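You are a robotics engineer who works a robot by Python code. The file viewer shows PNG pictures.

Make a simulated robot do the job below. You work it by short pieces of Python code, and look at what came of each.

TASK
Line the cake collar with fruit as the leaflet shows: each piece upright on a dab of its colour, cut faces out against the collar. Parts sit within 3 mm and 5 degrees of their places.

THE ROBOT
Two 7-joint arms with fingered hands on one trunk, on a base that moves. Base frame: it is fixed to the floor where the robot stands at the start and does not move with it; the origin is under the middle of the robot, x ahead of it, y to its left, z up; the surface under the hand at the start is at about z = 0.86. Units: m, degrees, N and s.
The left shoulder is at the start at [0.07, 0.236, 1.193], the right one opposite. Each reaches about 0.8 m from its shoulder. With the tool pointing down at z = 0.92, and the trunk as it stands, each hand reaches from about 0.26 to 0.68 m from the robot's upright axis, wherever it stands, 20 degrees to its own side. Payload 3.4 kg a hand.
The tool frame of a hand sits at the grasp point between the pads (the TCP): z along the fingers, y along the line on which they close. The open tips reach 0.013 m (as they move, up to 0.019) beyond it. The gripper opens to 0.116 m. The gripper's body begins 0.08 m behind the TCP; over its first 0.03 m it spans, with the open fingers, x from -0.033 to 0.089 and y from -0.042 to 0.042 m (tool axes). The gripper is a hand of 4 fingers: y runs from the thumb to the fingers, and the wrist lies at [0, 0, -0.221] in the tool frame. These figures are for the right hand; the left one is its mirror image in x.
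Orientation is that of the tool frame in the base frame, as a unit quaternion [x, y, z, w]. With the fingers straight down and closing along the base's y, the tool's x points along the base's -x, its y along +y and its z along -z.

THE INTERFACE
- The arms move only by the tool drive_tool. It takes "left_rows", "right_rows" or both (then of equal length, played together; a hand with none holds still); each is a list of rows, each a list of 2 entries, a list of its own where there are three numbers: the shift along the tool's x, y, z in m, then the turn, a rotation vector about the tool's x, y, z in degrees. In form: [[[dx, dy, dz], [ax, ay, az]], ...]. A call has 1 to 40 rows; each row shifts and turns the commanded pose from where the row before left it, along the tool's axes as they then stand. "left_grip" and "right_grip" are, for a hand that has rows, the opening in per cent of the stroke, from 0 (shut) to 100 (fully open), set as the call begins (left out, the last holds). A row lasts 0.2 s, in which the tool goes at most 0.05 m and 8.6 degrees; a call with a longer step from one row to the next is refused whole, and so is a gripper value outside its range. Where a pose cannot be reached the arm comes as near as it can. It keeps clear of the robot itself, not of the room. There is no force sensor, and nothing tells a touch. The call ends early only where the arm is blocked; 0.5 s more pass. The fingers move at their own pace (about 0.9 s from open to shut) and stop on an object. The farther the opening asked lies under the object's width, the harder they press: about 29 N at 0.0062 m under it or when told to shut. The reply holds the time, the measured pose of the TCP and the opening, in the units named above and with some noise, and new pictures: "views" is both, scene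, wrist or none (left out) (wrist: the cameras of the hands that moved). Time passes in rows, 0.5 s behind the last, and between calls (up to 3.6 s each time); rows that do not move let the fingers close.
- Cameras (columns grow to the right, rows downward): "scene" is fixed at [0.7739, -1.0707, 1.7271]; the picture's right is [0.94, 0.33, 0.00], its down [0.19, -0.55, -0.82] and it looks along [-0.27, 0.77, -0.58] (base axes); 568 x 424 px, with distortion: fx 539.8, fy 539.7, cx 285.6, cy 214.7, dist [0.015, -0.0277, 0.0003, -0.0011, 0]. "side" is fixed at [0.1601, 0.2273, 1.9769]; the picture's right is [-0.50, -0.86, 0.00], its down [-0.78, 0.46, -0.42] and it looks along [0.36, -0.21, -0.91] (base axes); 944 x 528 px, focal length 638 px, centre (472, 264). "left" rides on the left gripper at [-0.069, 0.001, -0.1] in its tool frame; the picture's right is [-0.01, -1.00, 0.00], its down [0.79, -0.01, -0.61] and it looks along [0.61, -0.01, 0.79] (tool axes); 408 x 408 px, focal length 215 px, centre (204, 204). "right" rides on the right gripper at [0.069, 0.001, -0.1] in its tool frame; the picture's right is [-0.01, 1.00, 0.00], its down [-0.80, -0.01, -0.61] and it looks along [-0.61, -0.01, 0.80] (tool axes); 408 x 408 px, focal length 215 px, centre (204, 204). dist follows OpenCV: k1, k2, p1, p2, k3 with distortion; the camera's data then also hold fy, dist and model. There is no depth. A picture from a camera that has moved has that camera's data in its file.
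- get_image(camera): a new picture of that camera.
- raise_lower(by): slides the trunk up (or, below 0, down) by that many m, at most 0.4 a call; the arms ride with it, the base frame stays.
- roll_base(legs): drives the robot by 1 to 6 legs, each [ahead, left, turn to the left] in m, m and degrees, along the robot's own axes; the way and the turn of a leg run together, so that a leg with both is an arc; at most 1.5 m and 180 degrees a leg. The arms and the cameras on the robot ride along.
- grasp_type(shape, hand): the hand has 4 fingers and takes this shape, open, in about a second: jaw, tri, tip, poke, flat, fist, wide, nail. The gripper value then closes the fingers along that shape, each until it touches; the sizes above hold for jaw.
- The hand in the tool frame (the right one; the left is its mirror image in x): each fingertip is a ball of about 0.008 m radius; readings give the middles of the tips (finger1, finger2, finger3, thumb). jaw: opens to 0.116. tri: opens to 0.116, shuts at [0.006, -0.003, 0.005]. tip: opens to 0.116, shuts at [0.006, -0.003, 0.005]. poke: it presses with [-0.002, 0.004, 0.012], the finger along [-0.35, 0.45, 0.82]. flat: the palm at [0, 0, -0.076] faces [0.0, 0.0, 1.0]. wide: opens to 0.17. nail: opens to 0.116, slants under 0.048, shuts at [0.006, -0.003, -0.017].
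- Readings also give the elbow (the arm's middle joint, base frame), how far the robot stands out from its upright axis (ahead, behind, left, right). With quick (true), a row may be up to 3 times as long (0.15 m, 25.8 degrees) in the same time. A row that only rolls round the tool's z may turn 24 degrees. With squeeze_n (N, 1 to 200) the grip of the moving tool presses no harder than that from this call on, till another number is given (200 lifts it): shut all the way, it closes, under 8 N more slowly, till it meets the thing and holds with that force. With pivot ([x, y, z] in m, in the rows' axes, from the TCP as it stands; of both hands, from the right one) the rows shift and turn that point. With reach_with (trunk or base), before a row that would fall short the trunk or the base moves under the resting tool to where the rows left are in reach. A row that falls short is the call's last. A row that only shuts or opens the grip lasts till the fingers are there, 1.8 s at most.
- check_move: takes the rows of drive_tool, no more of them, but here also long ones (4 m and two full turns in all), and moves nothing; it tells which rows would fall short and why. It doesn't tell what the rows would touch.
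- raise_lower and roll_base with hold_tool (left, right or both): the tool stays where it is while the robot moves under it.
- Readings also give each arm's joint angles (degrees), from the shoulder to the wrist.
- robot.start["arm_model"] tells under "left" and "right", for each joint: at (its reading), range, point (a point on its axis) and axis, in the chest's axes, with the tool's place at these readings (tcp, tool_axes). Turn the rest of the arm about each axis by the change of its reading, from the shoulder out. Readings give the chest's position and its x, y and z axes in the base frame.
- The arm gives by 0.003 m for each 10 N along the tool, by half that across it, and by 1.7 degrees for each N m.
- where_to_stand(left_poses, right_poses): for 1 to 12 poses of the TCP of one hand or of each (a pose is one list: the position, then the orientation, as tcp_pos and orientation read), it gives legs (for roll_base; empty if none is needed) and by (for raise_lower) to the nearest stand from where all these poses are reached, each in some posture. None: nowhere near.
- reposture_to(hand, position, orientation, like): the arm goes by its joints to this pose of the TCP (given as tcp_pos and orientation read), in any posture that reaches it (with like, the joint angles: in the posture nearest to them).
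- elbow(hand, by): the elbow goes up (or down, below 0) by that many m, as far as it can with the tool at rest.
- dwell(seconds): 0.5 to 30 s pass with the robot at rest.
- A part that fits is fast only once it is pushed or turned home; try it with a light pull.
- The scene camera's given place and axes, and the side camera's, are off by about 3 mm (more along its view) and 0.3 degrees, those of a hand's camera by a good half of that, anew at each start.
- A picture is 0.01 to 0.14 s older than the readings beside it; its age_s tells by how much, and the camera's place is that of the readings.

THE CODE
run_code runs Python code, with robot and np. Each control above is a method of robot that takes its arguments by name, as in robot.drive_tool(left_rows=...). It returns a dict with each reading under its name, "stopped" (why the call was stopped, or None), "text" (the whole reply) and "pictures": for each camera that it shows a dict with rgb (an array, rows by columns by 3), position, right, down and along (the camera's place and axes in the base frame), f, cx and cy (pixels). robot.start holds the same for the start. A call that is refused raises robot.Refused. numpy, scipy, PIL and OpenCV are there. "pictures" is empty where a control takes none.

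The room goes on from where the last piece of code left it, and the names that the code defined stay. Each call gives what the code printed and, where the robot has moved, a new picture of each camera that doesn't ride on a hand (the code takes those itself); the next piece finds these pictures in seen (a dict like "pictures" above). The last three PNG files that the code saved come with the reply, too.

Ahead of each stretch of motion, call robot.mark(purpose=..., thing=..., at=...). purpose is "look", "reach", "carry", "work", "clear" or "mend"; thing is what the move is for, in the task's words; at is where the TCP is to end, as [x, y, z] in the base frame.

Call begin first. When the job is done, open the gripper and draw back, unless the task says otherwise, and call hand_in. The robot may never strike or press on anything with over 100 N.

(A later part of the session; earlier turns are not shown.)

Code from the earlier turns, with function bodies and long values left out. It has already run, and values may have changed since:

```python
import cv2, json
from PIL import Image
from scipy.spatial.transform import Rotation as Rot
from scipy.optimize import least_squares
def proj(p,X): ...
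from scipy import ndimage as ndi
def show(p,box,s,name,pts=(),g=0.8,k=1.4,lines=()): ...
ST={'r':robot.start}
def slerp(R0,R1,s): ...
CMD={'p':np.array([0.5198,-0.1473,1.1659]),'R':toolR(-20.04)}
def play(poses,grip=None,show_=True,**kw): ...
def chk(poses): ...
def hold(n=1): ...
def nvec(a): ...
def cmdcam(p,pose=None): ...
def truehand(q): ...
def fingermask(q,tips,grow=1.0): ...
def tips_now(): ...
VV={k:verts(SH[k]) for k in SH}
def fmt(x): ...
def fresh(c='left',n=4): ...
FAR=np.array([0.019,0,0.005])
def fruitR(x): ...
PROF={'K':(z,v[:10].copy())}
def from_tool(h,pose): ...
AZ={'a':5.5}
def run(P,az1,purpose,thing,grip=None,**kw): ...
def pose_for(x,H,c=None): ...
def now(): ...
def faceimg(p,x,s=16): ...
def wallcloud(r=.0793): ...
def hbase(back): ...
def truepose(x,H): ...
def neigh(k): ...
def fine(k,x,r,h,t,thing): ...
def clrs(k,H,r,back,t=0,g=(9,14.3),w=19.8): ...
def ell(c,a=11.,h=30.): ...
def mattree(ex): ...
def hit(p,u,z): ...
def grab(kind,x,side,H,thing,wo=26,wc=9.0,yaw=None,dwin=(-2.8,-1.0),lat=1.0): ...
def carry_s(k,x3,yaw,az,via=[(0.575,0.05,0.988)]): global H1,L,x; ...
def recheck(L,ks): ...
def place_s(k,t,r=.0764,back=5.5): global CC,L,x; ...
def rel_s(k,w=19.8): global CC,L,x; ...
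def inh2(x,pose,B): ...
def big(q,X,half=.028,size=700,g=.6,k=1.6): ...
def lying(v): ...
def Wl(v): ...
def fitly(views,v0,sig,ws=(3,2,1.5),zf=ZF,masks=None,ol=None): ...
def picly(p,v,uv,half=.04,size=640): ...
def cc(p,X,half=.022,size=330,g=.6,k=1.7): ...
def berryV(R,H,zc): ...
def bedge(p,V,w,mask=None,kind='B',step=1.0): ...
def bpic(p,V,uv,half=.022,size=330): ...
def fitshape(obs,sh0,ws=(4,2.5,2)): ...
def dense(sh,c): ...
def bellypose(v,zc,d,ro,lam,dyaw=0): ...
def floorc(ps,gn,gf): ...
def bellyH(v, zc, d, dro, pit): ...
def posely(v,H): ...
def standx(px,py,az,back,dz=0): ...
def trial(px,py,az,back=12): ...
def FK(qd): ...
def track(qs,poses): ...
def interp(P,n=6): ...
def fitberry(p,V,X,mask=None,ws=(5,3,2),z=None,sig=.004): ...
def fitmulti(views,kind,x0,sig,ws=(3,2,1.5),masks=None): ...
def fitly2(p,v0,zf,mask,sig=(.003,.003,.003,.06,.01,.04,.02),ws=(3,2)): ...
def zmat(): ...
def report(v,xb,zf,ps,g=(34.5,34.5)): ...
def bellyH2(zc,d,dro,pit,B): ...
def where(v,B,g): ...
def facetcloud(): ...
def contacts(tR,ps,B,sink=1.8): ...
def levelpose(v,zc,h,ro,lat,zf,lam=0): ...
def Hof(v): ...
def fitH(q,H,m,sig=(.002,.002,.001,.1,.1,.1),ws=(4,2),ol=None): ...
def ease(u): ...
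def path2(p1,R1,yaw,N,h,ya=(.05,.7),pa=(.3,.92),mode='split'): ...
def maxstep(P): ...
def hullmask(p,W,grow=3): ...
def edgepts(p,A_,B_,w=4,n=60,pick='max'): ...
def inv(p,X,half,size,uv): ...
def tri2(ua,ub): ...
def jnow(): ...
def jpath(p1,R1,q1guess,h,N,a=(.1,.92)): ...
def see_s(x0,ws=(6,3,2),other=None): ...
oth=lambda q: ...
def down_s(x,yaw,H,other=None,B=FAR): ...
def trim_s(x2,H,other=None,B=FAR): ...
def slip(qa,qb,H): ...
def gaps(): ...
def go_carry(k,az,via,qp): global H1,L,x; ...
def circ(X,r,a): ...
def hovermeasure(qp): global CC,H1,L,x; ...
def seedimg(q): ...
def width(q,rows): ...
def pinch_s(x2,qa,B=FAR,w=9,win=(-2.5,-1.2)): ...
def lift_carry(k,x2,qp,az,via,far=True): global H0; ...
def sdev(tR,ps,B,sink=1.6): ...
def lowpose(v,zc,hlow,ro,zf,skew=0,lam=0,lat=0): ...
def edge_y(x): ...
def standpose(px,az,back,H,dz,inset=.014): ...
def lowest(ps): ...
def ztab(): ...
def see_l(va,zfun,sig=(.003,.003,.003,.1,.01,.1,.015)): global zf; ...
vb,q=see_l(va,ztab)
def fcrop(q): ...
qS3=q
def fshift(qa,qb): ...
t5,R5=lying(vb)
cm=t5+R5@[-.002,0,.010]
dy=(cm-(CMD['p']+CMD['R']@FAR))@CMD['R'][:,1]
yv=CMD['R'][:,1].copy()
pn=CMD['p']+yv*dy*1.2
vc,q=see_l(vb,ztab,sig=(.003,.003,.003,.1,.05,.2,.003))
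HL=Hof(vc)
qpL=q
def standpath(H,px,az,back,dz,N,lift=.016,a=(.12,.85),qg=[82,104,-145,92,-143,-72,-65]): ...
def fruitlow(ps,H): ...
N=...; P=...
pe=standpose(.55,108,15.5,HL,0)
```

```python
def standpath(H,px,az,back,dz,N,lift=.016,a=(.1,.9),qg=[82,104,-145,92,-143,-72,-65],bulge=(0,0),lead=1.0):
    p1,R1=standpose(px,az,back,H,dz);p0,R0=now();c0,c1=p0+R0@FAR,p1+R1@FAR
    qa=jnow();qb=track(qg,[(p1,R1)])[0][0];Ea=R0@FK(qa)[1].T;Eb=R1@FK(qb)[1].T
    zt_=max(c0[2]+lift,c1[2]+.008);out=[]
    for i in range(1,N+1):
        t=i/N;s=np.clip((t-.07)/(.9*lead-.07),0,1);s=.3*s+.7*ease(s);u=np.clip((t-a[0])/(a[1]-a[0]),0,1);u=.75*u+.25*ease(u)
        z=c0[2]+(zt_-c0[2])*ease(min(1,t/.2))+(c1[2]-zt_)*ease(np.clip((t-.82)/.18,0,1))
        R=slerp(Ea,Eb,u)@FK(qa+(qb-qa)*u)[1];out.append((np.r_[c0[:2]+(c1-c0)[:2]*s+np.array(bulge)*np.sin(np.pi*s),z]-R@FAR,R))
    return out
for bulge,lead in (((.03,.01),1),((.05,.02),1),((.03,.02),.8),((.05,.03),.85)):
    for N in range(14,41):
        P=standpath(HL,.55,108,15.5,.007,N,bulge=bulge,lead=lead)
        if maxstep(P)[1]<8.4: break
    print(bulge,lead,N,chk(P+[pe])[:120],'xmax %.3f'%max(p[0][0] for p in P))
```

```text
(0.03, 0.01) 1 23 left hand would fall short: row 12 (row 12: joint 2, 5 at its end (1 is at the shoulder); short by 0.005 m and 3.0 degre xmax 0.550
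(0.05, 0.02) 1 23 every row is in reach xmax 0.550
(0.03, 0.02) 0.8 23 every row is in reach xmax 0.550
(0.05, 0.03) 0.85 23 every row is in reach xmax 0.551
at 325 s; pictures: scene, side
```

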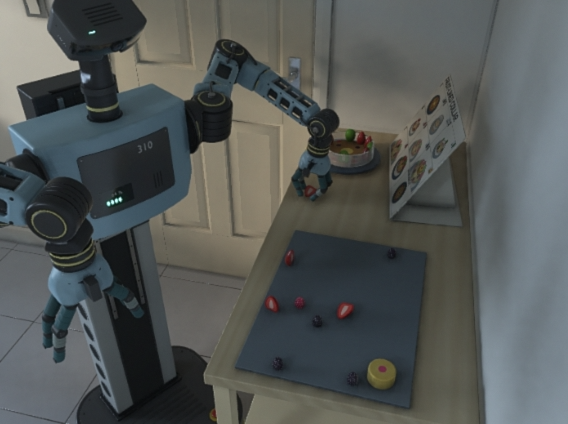

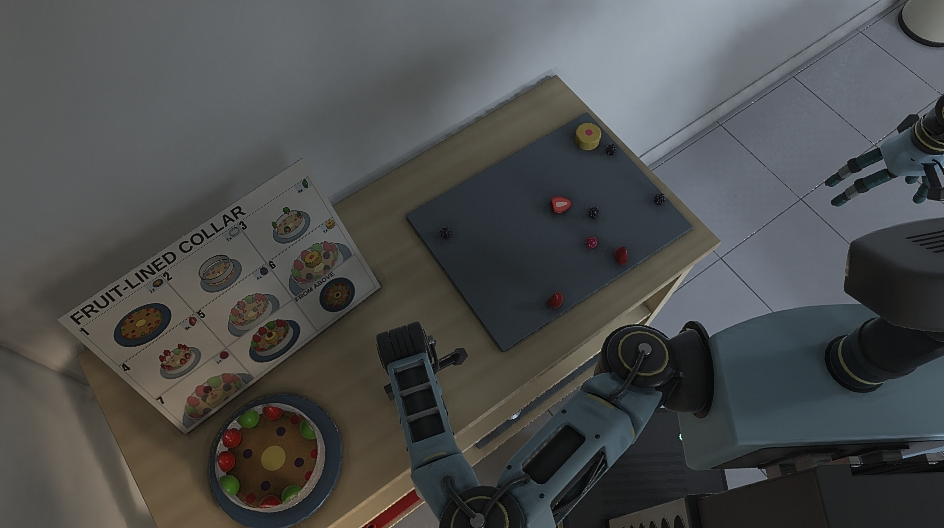

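```python
print(min(min(lowest(ps)) for ps in P[3:]))
run(P,-66,'mend','strawberry')
q=cmdcam(fresh('left',8));m=fingermask(q,tips_now(),1);HL2=fitH(q,HL,m,sig=(.002,.002,.002,.1,.1,.1));print(gaps(),zmat())
print(fmt(from_tool(HL2,now())),fruitlow(now(),HL2),lowest(now()))
```

```text
5.2
t 329.7 stop None p [ 0.553  -0.0045  0.9068] camaz -16.60 z [ 0.4014 -0.9144 -0.0516] w 0.0259 q [54.6, 102.0, -122.3, 94.4, -138.9, -73.7, -67.7] base [0.065, -0.2343, -28.1] chest [0.0702, -0.2349, 1.1911]
   err mm [ 2.5 -1.1  0.4] deg [-0.1   0.14 -0.31]
in-hand change mm [ 0.8 -0.1  1.3] deg [ 0.6 -2.2 -3.7] med 0.16 220
(np.float64(19.4), np.float64(29.6)) 0.8679420635911865
[550.1  -2.8 878.1] yaw 104.4 tilt [16.7  5.9] 6.0 [np.float64(8.7), np.float64(11.2), np.float64(5.2), np.float64(11.0), np.float64(7.1), np.float64(8.7), np.float64(11.7), np.float64(13.3), np.float64(7.7)]
at 330 s; pictures: scene, side, a.png
```

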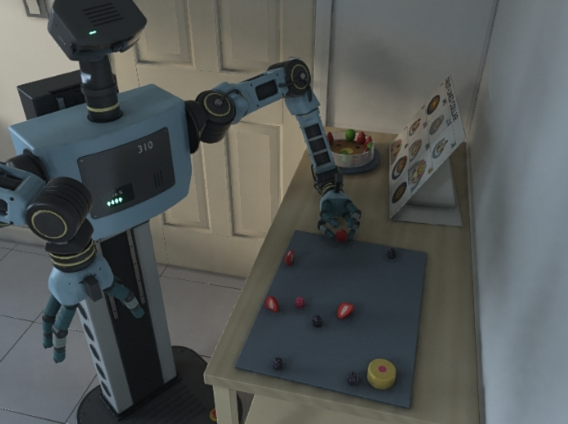

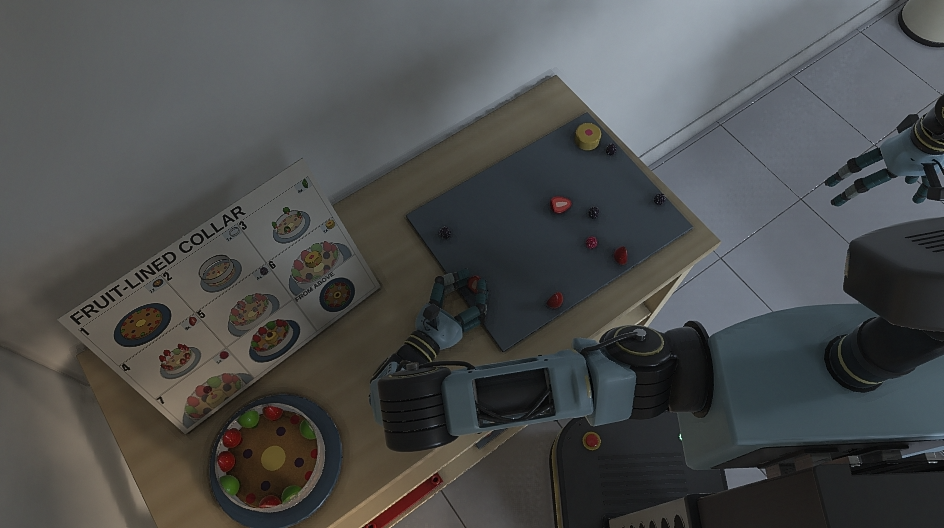

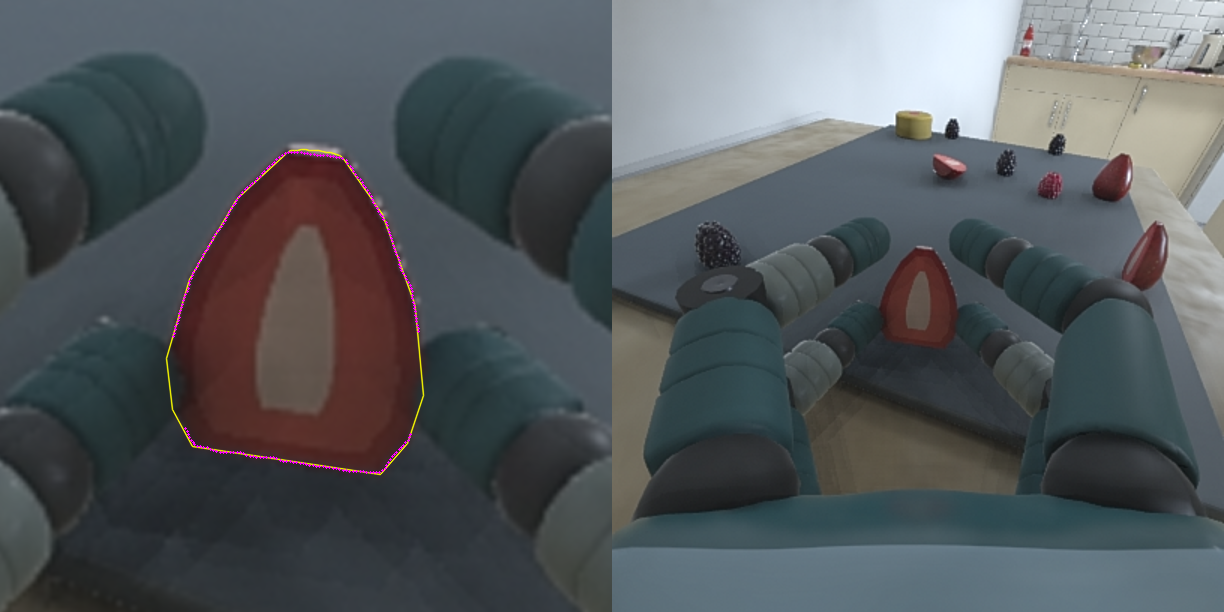

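```python
def wristlow(ps):
    qq=track(jnow(),[ps])[0][0];a=FK(qq)[3][5];W=ps[0]-.221*ps[1][:,2];return round((W[2]-.031*np.sqrt(1-a[2]**2)-.029*abs(a[2])-.8602)*1000,1)
def tiltto(H,back,heel):
    x_=from_tool(H,now());a=x_[3];t_=np.array([-np.sin(a),np.cos(a)]);x_[4:]=-np.radians(back)*t_;x_[2]=heel+hbase(back);return pose_for(x_,H)
p1,R1=tiltto(HL2,16.2,zmat()+.0017+.0005);print(p1-CMD['p'],R1[:,2],R1[:,1],lowest((p1,R1)),wristlow(now()),wristlow((p1,R1)))
if wristlow((p1,R1))>3.5:
    p0,R0=now();run([(p0+(p1-p0)*.6,slerp(R0,R1,.7)),(p1,R1)],AZ['a'],'mend','strawberry')
    q=cmdcam(fresh('left',8));m=fingermask(q,tips_now(),1);HL3=fitH(q,HL2,m,sig=(.002,.002,.002,.1,.1,.1));print(gaps(),zmat())
    print(fmt(from_tool(HL3,now())),fruitlow(now(),HL3))
```

```text
[-0.001   0.0005 -0.0045] [ 0.404  -0.9145 -0.0225] [ 0.9139  0.4046 -0.034 ] [np.float64(4.8), np.float64(6.3), np.float64(0.8), np.float64(4.2), np.float64(1.2), np.float64(1.8), np.float64(3.9), np.float64(4.6), np.float64(-3.3)] 19.0 8.5
t 330.7 stop None p [ 0.5509 -0.0036  0.9031] camaz -11.28 z [ 0.4037 -0.9146 -0.0219] w 0.0259 q [53.8, 98.7, -124.5, 91.6, -136.0, -77.3, -71.7] base [0.065, -0.2343, -28.1] chest [0.0693, -0.2342, 1.1935]
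   err mm [ 1.4 -0.7  1.1] deg [ 0.04 -0.17 -0.03]
in-hand change mm [0.3 0.1 0.5] deg [ 0.2 -1.9  2. ] med 0.14 197
(np.float64(19.4), np.float64(29.6)) 0.8671876531009125
[550.   -2.6 873.6] yaw 106.4 tilt [17.5  4.7] 1.4
at 331 s; pictures: scene, side, a.png
```

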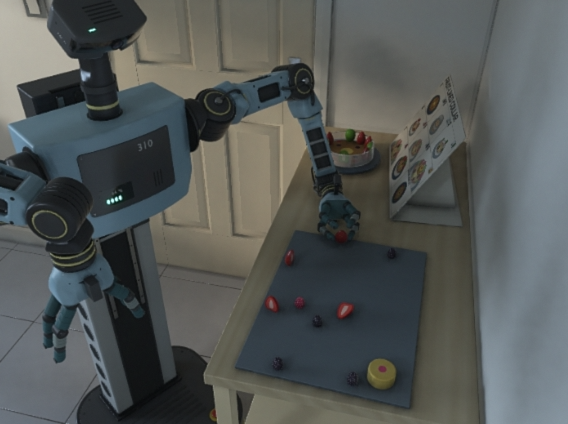

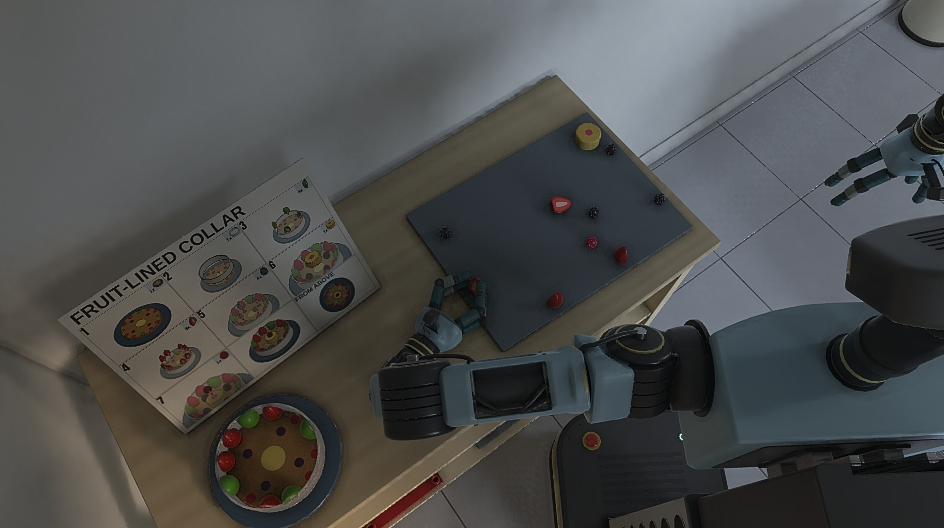

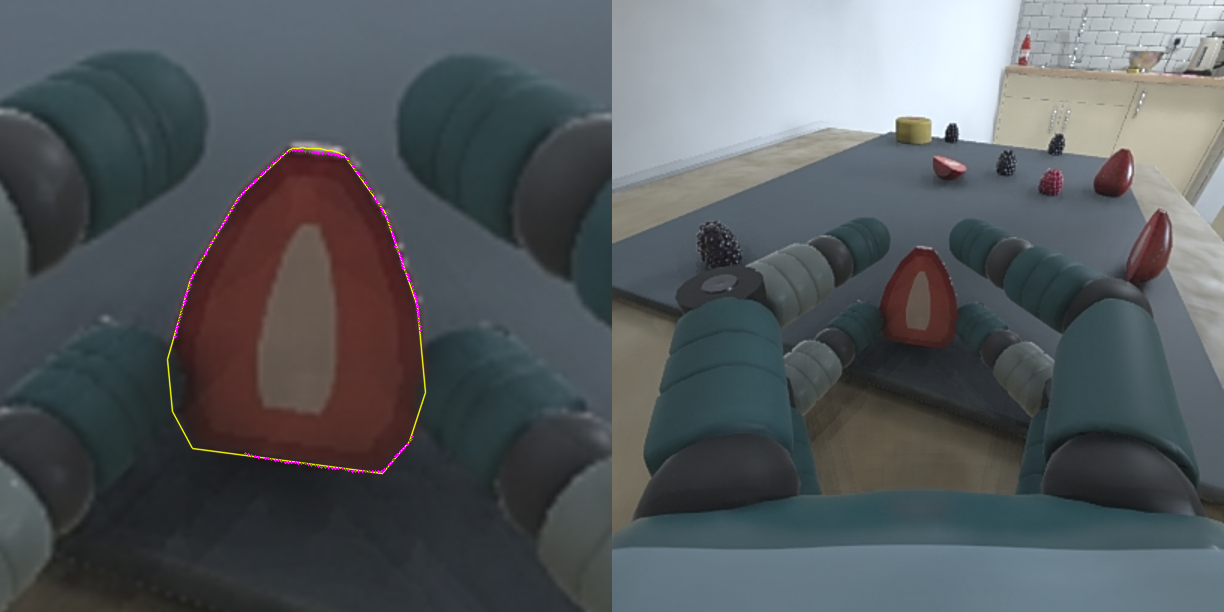

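```python
gy,gz=np.meshgrid(np.arange(-15,15,.25),np.arange(1,39.2,.25));ins=(abs(gy)<np.interp(gz,*PROF['S'])-1.2)&~((abs(gy)>12.6)&(gz<16))
GP=np.c_[0*gy[ins],gy[ins],gz[ins]]*1e-3
def samp(q,X,sg=.6):
    u=proj(q,X);f=ndi.gaussian_filter(q['f32'],(sg,sg,0));return np.stack([ndi.map_coordinates(f[...,j],[u[:,1]-.5,u[:,0]-.5],order=3) for j in range(3)],-1)
t5,R5=lying(vb);TEMP=samp(qS3,GP*1.009@R5.T+t5-R5@[0,0,.017*.009])
def fitface(q,tR,sig=(.003,.003,.003,.15,.15,.15),sc=1.009):
    c=np.array([0,0,.02]);sig=np.array(sig);f=ndi.gaussian_filter(q['f32'],(.6,.6,0));co=[ndi.spline_filter(f[...,j]) for j in range(3)]
    def pose(z): Rr=tR[1]@Rot.from_rotvec(z[3:]*sig[3:]).as_matrix();return tR[0]+tR[1]@c-Rr@c+z[:3]*sig[:3],Rr
    def res(z):
        t,R=pose(z);u=proj(q,GP*sc@R.T+t);I=np.stack([ndi.map_coordinates(co[j],[u[:,1]-.5,u[:,0]-.5],order=3,prefilter=False) for j in range(3)],-1)
        y=np.log(I[:,1].clip(1));T_=np.log(TEMP[:,1]);A=np.c_[T_,np.ones(len(y)),GP[:,1:]*50,T_**2,GP[:,1:]**2*2500];r=y-A@np.linalg.lstsq(A,y,rcond=None)[0];return np.r_[r/y.std(),z*.1]
    s=least_squares(res,np.zeros(6),diff_step=None,x_scale=.1,loss='soft_l1',f_scale=.15);return pose(s.x),np.sqrt(np.mean(s.fun**2))
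def asx(tR): return from_tool((np.zeros(3),np.eye(3)),tR)
for H_ in (HL2,HL3):
    tR,e=fitface(q,(CMD['p']+CMD['R']@H_[0],CMD['R']@H_[1]));x_=asx(tR);print(fmt(x_),'tilt %.1f'%np.degrees(np.hypot(*x_[4:])),'e %.3f'%e,'heel %.1f'%(((VV['S']@tR[1].T+tR[0])[:,2].min()-zmat())*1000),sdev(tR,now(),FAR))
t0,R0_=truehand(qpL);tR0,e=fitface(qpL,(t0+R0_@HL[0],R0_@HL[1]));print('at pinch: pitch %.1f'%np.degrees(np.arcsin(tR0[1][2,2])),e,sdev(tR0,(t0,R0_),FAR))
```

```text
[550.2  -2.8 874. ] yaw 101.9 tilt [18.2  4.8] tilt 18.8 e 0.131 heel 2.8 [d -2.8 z 8.0 | under -19 tipward -1] [d 5.5 z 11.7 | under 6 tipward -9] gap 28.2
[550.2  -2.8 874. ] yaw 101.9 tilt [18.2  4.8] tilt 18.8 e 0.131 heel 2.8 [d -2.8 z 8.0 | under -19 tipward -1] [d 5.5 z 11.7 | under 6 tipward -9] gap 28.2
at pinch: pitch -11.6 0.09166326018912567 [d 0.0 z 7.6 | under 5 tipward -1] [d 4.4 z 11.8 | under 10 tipward -8] gap 28.6
at 331 s; pictures: none, as the robot has not moved
```

```python
import inspect
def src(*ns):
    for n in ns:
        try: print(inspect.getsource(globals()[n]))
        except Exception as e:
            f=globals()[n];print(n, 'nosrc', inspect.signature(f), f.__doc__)
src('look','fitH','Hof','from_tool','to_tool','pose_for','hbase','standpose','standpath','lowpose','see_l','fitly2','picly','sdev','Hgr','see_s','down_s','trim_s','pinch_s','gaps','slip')
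```

```text
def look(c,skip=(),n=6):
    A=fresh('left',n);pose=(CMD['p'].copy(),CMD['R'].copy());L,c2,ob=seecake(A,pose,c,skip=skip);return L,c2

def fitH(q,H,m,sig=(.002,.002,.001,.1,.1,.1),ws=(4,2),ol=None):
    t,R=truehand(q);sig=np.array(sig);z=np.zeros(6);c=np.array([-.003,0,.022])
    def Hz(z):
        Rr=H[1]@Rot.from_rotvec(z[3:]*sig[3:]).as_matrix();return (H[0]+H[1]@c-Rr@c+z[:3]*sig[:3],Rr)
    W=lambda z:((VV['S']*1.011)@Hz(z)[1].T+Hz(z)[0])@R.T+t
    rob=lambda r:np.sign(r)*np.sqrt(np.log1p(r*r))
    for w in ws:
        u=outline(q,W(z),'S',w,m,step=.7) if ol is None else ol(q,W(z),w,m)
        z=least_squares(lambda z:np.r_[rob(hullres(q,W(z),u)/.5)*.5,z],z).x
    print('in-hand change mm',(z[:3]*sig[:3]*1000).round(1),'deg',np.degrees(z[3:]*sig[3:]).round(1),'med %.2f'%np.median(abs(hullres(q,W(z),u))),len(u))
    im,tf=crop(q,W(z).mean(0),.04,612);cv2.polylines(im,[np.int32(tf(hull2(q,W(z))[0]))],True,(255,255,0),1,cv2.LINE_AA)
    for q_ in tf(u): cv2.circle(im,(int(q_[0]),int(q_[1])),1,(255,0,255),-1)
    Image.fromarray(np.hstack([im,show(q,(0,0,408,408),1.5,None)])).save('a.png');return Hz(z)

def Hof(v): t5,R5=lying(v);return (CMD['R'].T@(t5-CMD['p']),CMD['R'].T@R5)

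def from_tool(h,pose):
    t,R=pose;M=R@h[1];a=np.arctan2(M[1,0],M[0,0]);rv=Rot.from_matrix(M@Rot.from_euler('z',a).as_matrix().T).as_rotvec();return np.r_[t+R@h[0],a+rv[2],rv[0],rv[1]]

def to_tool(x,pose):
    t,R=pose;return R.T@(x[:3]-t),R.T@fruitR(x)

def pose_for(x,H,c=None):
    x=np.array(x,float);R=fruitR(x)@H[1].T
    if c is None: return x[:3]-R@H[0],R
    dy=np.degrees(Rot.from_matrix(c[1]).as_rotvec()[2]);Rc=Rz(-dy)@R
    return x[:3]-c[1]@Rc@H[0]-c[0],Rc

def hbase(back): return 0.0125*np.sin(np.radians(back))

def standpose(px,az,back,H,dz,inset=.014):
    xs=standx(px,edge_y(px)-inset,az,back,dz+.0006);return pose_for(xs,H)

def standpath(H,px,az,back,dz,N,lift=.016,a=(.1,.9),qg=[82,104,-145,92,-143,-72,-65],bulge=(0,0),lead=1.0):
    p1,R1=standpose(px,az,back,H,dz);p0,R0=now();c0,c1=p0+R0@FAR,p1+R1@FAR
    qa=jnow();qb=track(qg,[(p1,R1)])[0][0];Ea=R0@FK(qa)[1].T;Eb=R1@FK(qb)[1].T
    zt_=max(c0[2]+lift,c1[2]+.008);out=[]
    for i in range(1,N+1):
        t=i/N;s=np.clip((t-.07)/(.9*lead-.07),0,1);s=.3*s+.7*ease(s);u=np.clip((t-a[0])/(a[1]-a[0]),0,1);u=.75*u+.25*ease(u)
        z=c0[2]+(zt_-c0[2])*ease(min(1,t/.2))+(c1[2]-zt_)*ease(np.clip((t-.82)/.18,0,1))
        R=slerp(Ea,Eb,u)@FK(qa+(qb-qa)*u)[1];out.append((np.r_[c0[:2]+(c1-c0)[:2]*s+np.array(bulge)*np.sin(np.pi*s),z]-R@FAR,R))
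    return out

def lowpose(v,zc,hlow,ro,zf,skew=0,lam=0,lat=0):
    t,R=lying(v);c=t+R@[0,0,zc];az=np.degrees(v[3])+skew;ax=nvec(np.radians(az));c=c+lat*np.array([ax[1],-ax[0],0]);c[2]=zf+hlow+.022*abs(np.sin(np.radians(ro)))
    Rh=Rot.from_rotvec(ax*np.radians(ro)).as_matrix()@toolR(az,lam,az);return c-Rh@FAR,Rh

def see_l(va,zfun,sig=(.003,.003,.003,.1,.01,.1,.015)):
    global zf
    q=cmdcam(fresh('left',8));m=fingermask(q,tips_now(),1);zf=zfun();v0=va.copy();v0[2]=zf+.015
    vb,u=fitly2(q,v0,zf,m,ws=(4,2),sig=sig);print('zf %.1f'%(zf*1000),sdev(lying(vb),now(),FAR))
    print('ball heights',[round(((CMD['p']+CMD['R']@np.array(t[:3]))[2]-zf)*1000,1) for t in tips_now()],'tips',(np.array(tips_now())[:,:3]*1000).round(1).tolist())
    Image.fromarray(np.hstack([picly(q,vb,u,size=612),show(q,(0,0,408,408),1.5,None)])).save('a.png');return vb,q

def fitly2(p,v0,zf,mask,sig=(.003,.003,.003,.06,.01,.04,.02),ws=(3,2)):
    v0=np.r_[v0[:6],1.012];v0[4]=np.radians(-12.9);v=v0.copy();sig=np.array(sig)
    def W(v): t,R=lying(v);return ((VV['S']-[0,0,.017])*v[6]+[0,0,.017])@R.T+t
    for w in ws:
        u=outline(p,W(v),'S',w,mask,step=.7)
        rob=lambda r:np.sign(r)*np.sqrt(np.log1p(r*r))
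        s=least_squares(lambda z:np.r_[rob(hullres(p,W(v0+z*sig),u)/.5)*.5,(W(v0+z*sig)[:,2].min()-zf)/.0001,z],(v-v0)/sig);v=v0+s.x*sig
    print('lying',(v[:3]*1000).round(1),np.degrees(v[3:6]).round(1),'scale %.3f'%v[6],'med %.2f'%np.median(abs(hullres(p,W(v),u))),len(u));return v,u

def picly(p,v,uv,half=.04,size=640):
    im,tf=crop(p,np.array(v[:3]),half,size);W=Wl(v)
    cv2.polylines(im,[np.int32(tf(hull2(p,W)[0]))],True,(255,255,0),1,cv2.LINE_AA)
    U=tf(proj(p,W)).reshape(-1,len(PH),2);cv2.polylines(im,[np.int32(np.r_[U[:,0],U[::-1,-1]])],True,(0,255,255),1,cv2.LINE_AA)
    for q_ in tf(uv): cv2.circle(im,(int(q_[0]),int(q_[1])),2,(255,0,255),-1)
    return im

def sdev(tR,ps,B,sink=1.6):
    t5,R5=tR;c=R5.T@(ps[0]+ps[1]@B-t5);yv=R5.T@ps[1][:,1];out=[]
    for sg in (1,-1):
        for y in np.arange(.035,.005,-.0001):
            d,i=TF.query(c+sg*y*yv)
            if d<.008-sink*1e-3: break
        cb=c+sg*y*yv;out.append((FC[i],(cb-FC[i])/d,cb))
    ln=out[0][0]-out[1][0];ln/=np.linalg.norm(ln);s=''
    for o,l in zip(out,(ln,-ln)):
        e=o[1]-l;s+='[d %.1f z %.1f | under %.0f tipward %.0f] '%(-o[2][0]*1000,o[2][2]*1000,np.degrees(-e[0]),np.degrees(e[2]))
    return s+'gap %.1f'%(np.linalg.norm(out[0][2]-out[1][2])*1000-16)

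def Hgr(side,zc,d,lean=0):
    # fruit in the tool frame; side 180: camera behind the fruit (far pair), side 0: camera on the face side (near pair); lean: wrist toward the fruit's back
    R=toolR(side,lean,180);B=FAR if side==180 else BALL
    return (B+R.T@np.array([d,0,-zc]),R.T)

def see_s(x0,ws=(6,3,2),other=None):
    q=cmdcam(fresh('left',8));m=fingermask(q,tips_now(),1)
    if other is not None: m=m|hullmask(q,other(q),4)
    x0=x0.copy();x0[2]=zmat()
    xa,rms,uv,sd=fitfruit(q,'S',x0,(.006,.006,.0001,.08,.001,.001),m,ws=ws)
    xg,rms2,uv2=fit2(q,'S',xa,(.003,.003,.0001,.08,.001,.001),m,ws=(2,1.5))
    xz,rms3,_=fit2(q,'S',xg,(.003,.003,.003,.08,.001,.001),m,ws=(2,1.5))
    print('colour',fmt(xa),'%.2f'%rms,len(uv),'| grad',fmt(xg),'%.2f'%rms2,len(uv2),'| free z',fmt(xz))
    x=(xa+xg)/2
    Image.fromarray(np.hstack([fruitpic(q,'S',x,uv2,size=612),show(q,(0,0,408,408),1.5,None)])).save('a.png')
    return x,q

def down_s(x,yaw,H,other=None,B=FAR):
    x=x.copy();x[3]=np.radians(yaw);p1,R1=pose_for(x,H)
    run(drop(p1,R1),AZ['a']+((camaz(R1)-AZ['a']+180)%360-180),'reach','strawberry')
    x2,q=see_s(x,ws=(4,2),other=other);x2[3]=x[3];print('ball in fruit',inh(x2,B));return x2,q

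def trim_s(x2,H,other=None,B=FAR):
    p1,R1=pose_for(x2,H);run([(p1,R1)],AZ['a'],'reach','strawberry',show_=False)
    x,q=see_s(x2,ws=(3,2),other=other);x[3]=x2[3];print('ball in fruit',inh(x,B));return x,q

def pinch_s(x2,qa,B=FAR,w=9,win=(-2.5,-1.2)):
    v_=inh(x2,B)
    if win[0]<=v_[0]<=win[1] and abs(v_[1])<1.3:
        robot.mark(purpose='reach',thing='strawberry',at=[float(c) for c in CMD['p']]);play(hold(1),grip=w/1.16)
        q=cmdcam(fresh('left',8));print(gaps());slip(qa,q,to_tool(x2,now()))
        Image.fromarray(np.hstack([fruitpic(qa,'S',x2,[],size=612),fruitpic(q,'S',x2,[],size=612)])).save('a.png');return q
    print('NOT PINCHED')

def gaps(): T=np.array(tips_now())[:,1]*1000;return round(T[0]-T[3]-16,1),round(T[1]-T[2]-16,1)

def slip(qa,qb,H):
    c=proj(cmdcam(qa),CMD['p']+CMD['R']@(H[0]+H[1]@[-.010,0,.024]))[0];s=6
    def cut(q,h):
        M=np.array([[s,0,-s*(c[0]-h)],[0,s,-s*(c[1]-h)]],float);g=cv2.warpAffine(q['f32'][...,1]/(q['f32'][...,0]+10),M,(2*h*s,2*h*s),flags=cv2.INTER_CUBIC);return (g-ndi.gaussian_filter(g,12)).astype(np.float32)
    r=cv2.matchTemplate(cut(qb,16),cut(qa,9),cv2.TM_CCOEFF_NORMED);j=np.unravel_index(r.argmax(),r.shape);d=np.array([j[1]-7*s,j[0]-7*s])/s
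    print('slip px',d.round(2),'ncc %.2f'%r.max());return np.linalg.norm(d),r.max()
at 331 s; pictures: none, as the robot has not moved
```

```python
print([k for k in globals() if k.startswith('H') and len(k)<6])
q=cmdcam(fresh('left',8))
print(type(HL3), HL3[0], asx(HL3) if False else '')
xx=from_tool(HL3,now());print(xx, np.degrees(xx[3:]))
print(gaps(), wristlow(now()), lowest(now()), fruitlow(now(),HL3))
Image.fromarray(show(q,(0,0,408,408),2,None)).save('a.png')
s=robot.get_image(camera='scene')['pictures']['scene'];Image.fromarray(s['rgb']).resize((1136,848)).save('b.png')
s=robot.get_image(camera='side')['pictures']['side'];Image.fromarray(s['rgb']).save('c.png')
```

```text
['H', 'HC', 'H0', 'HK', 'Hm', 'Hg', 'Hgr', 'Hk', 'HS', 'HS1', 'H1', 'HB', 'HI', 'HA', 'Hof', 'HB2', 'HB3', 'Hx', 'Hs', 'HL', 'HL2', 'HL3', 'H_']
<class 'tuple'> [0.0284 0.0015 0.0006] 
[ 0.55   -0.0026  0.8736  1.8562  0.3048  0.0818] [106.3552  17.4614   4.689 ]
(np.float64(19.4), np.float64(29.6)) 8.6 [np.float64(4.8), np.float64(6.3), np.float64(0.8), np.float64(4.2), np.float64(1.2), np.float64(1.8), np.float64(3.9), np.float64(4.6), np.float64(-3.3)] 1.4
at 331 s; pictures: a.png, b.png, c.png
```

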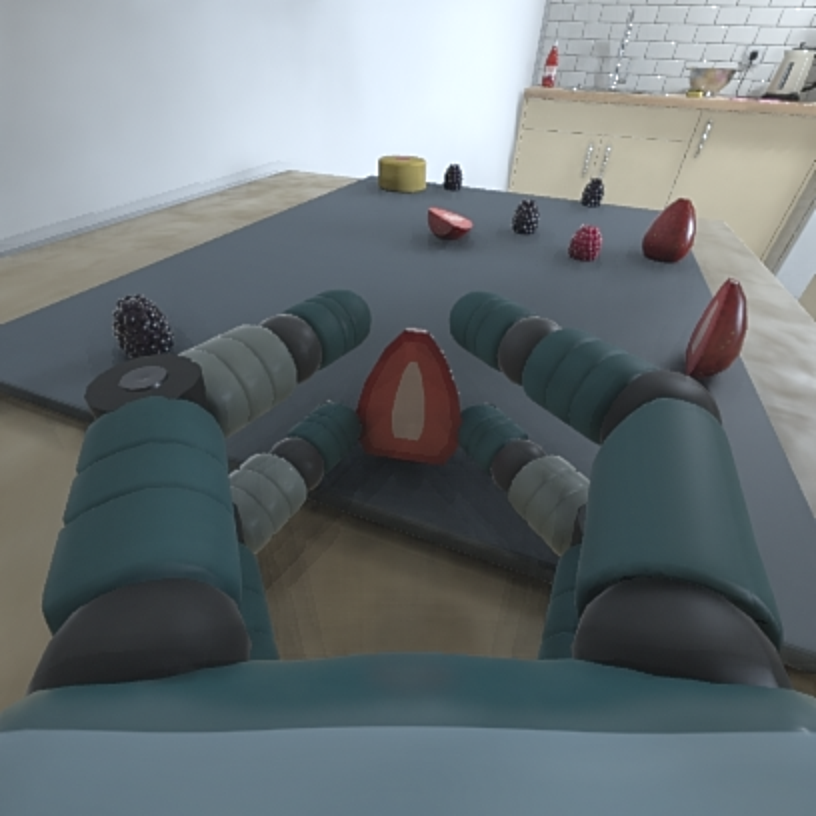

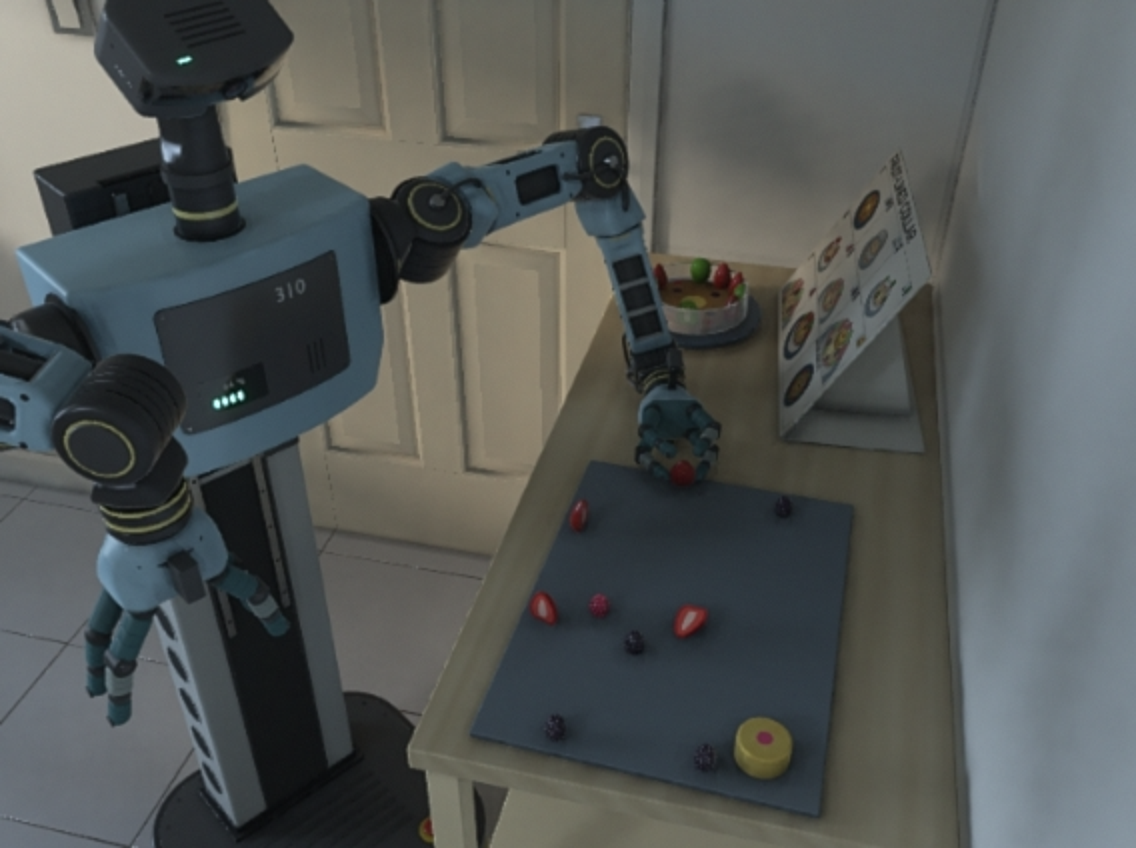

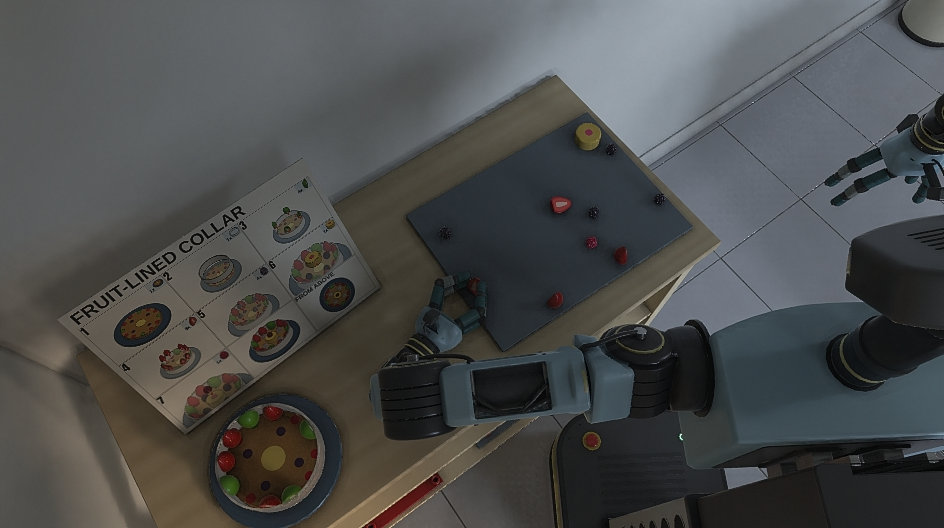

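```python
th=truehand(q)
tR0=(th[0]+th[1]@HL3[0],th[1]@HL3[1])
tR,r=fitface(q,tR0);xx=asx(tR);print(xx[:3]*1000,np.degrees(xx[3:]),r)
up=tR[1][:,2];n_=nvec(xx[3]);print('back',np.degrees(-np.arcsin(up@n_)),'side',np.degrees(np.arcsin(up@np.array([-n_[1],n_[0],0]))))
W=VV['S']@tR[1].T+tR[0];print('low',(W[:,2].min()-.8683)*1000, 'zmat',zmat())
T=np.array(tips_now());print(T*1000)
for t in T[1:3]:
    c=th[0]+th[1]@t[:3];print('ball in fruit',(tR[1].T@(c-tR[0])*1000).round(1),'height',(c[2]-.8683)*1000-8)
print(CMD['p'],ST['p'],th[0])
Image.fromarray(np.hstack([show(q,(154,150,254,250),7,None)])).save('a.png')
s=robot.get_image(camera='scene')['pictures']['scene'];Image.fromarray(s['rgb'][195:265,305:375]).resize((840,840),Image.BICUBIC).save('b.png')
s=robot.get_image(camera='side')['pictures']['side'];Image.fromarray(s['rgb'][255:345,420:510]).resize((900,900),Image.BICUBIC).save('c.png')
```

```text
[550.2396  -2.7882 873.9387] [102.4776  18.3261   4.8856] 0.13077317364110158
back 18.947046638651077 side -0.8194814684628038
low 1.6125072772535942 zmat 0.8671876531009125
[[  -18.8    17.8     3.1  1000. ]
 [   19.3    23.5     5.4  1000. ]
 [   19.4   -22.1     5.1 -1000. ]
 [  -18.3   -17.6     4.2 -1000. ]]
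ball in fruit [  2.3 -22.5   7.8] height 5.482336964805608
ball in fruit [-5.5 22.3 11.4] height 6.941427006536889
[ 0.5495 -0.0029  0.902 ] [ 0.5509 -0.0036  0.9031] [ 0.5495 -0.0029  0.902 ]
at 331 s; pictures: a.png, b.png, c.png
```

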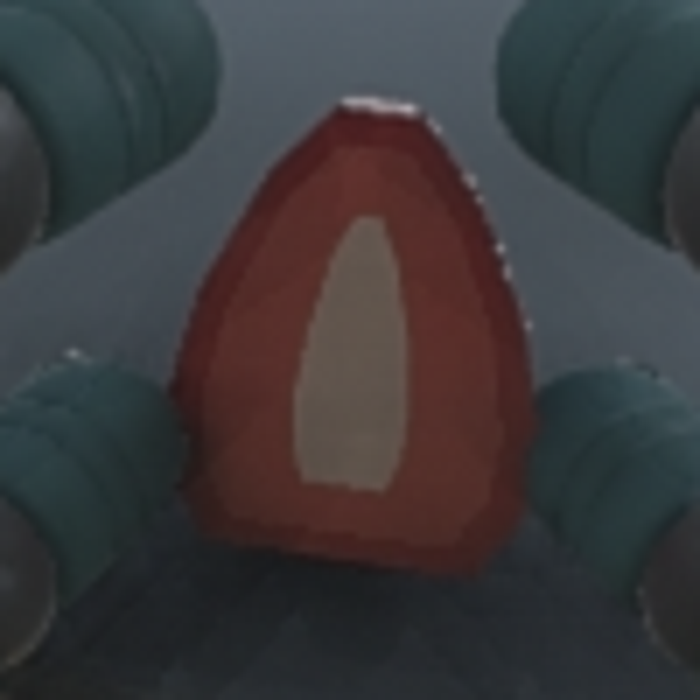

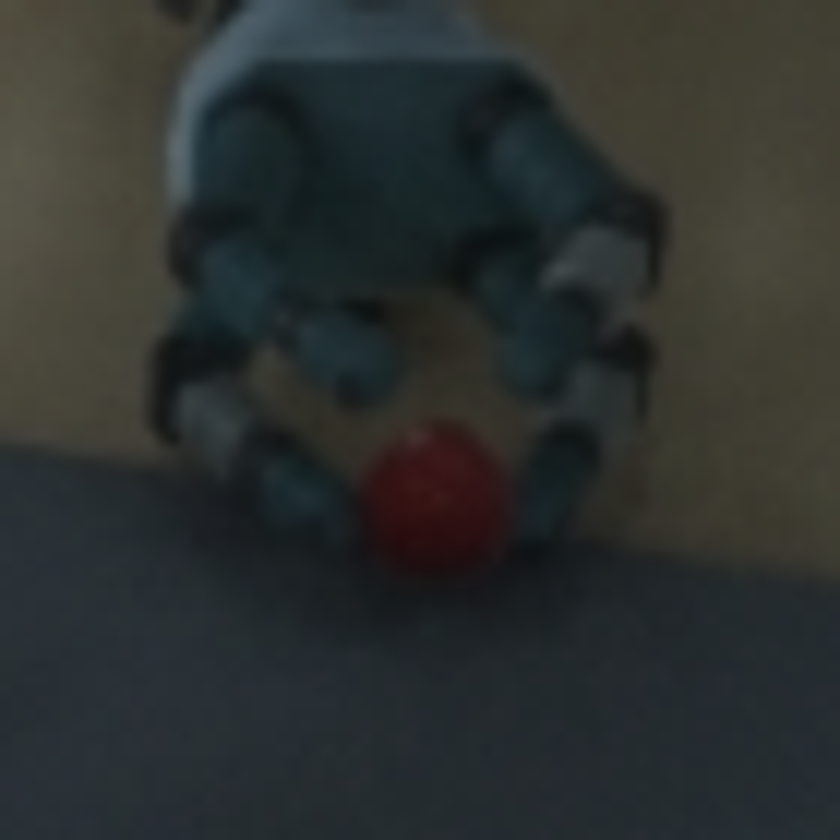

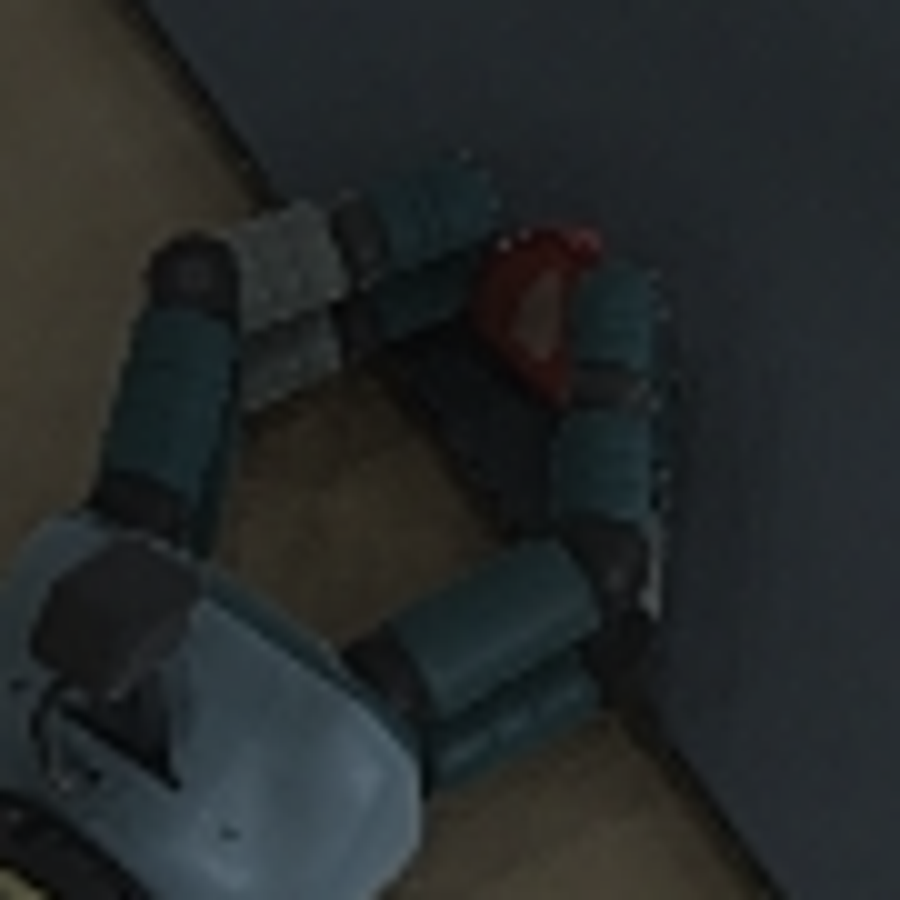

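```python
p0,R0=now();nf=nvec(np.radians(108))
P=[(p0+[0,0,-.002]+nf*.0002,R0),(p0+[0,0,-.0031]+nf*.001,R0),(p0+[0,0,-.0038]+nf*.002,R0)]
tRp=tR
run(P,AZ['a'],'carry','strawberry')
q=cmdcam(fresh('left',4))
def facefit(q,cands):
    best=None
    for c in cands:
        t_,r_=fitface(q,c)
        if best is None or r_<best[1]: best=(t_,r_)
    t_=best[0];xx=asx(t_);up=t_[1][:,2];n_=nvec(xx[3]);bk=np.degrees(-np.arcsin(up@n_))
    print('face',(xx[:3]*1000).round(1),'az %.1f back %.1f side %.1f res %.2f low %.1f'%(np.degrees(xx[3]),bk,np.degrees(np.arcsin(up@np.array([-n_[1],n_[0],0]))),best[1],((VV['S']@t_[1].T+t_[0])[:,2].min()-.8683)*1000))
    return t_,bk,best[1]
def cand(tRp,dback,dp):
    xx=asx(tRp);a=xx[3];t_=np.array([-np.sin(a),np.cos(a),0]);Rr=Rot.from_rotvec(t_*np.radians(dback)).as_matrix()@tRp[1];c=np.array([-.0016,0,.0096])
    return (tRp[0]+tRp[1]@c-Rr@c+dp,Rr)
tR,bk,r_=facefit(q,[cand(tRp,6,CMD['p']-p0)])
print(gaps())
qpre=q
if bk<15.5 and r_<.25:
    robot.mark(purpose='clear',thing='strawberry',at=[float(v) for v in CMD['p']])
    play(hold(1),grip=40/1.16)
    q=cmdcam(fresh('left',8));print(gaps())
Image.fromarray(np.hstack([show(qpre,(144,140,264,260),5.1,None),show(q,(0,0,408,408),1.5,None)])).save('a.png')
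```

```text
t 331.6 stop None p [ 0.5516 -0.0005  0.8982] camaz -14.50 z [ 0.4082 -0.9125 -0.0251] w 0.0259 q [53.5, 97.8, -125.0, 90.6, -135.4, -78.1, -72.1] base [0.065, -0.2343, -28.1] chest [0.0691, -0.2343, 1.1934]
   err mm [2.7 0.5 0. ] deg [ 0.2  -0.08  0.26]
face [550.1  -2.2 869.8] az 104.1 back 10.5 side 0.6 res 0.10 low -0.7
(np.float64(19.4), np.float64(29.6))
t 332.5 stop None p [ 0.5517 -0.0004  0.8982] camaz -15.14 z [ 0.4075 -0.9128 -0.0263] w 0.0394 q [53.5, 97.8, -125.0, 90.6, -135.4, -78.1, -72.1] base [0.065, -0.2343, -28.1] chest [0.0692, -0.2342, 1.1934]
   err mm [2.8 0.6 0. ] deg [ 0.24 -0.01  0.22]
(np.float64(39.4), np.float64(40.6))
at 333 s; pictures: scene, side, a.png
```

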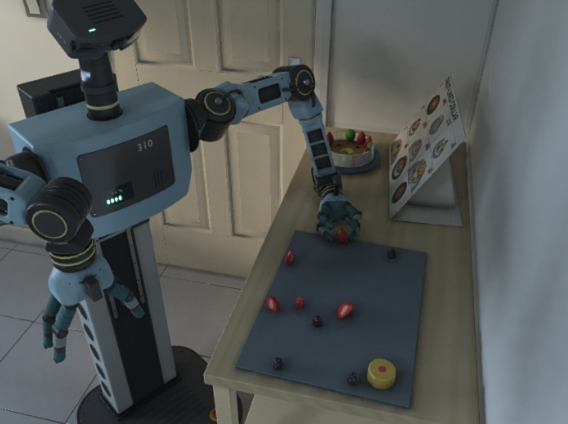

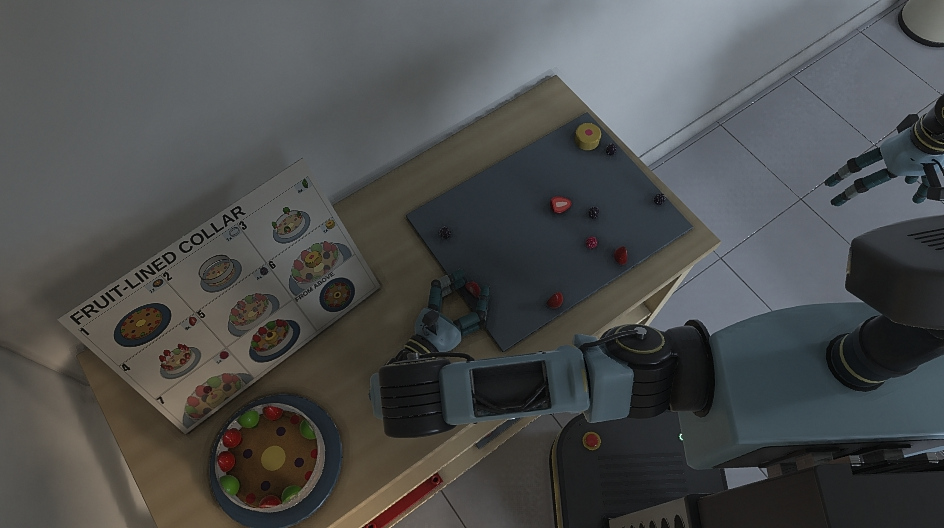

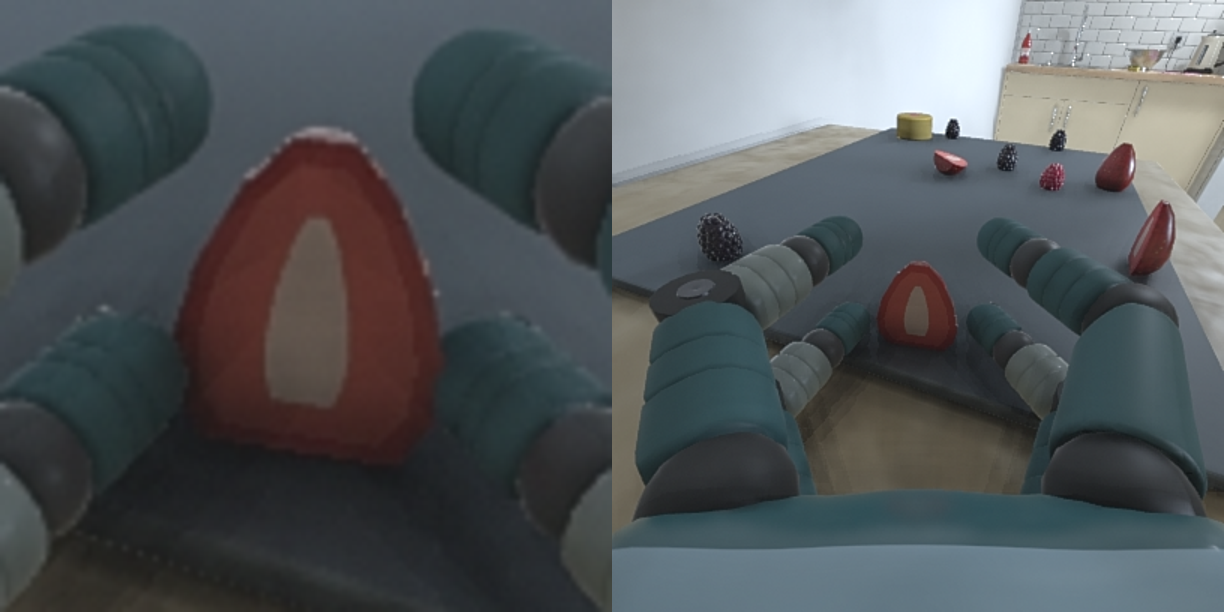

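```python
import linecache
keys=[k for k in linecache.cache if not k.endswith('.py') or 'code' in k][:5];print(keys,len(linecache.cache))
print(run.__code__.co_filename,fitface.__code__.co_filename)
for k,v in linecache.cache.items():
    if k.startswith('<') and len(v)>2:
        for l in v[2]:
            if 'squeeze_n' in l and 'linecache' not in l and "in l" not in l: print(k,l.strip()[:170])
xx=asx(tR);xx[4:]=0;xx[2]=.8683;tRs,bk,r_=facefit(q,[(xx[:3]+nvec(xx[3])*.0003,fruitR(xx))])
print(CMD['p'],ST['p'])
```

```text
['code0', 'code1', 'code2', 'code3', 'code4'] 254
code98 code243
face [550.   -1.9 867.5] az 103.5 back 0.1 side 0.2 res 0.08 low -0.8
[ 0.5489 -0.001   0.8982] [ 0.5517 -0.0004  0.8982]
at 333 s; pictures: none, as the robot has not moved
```

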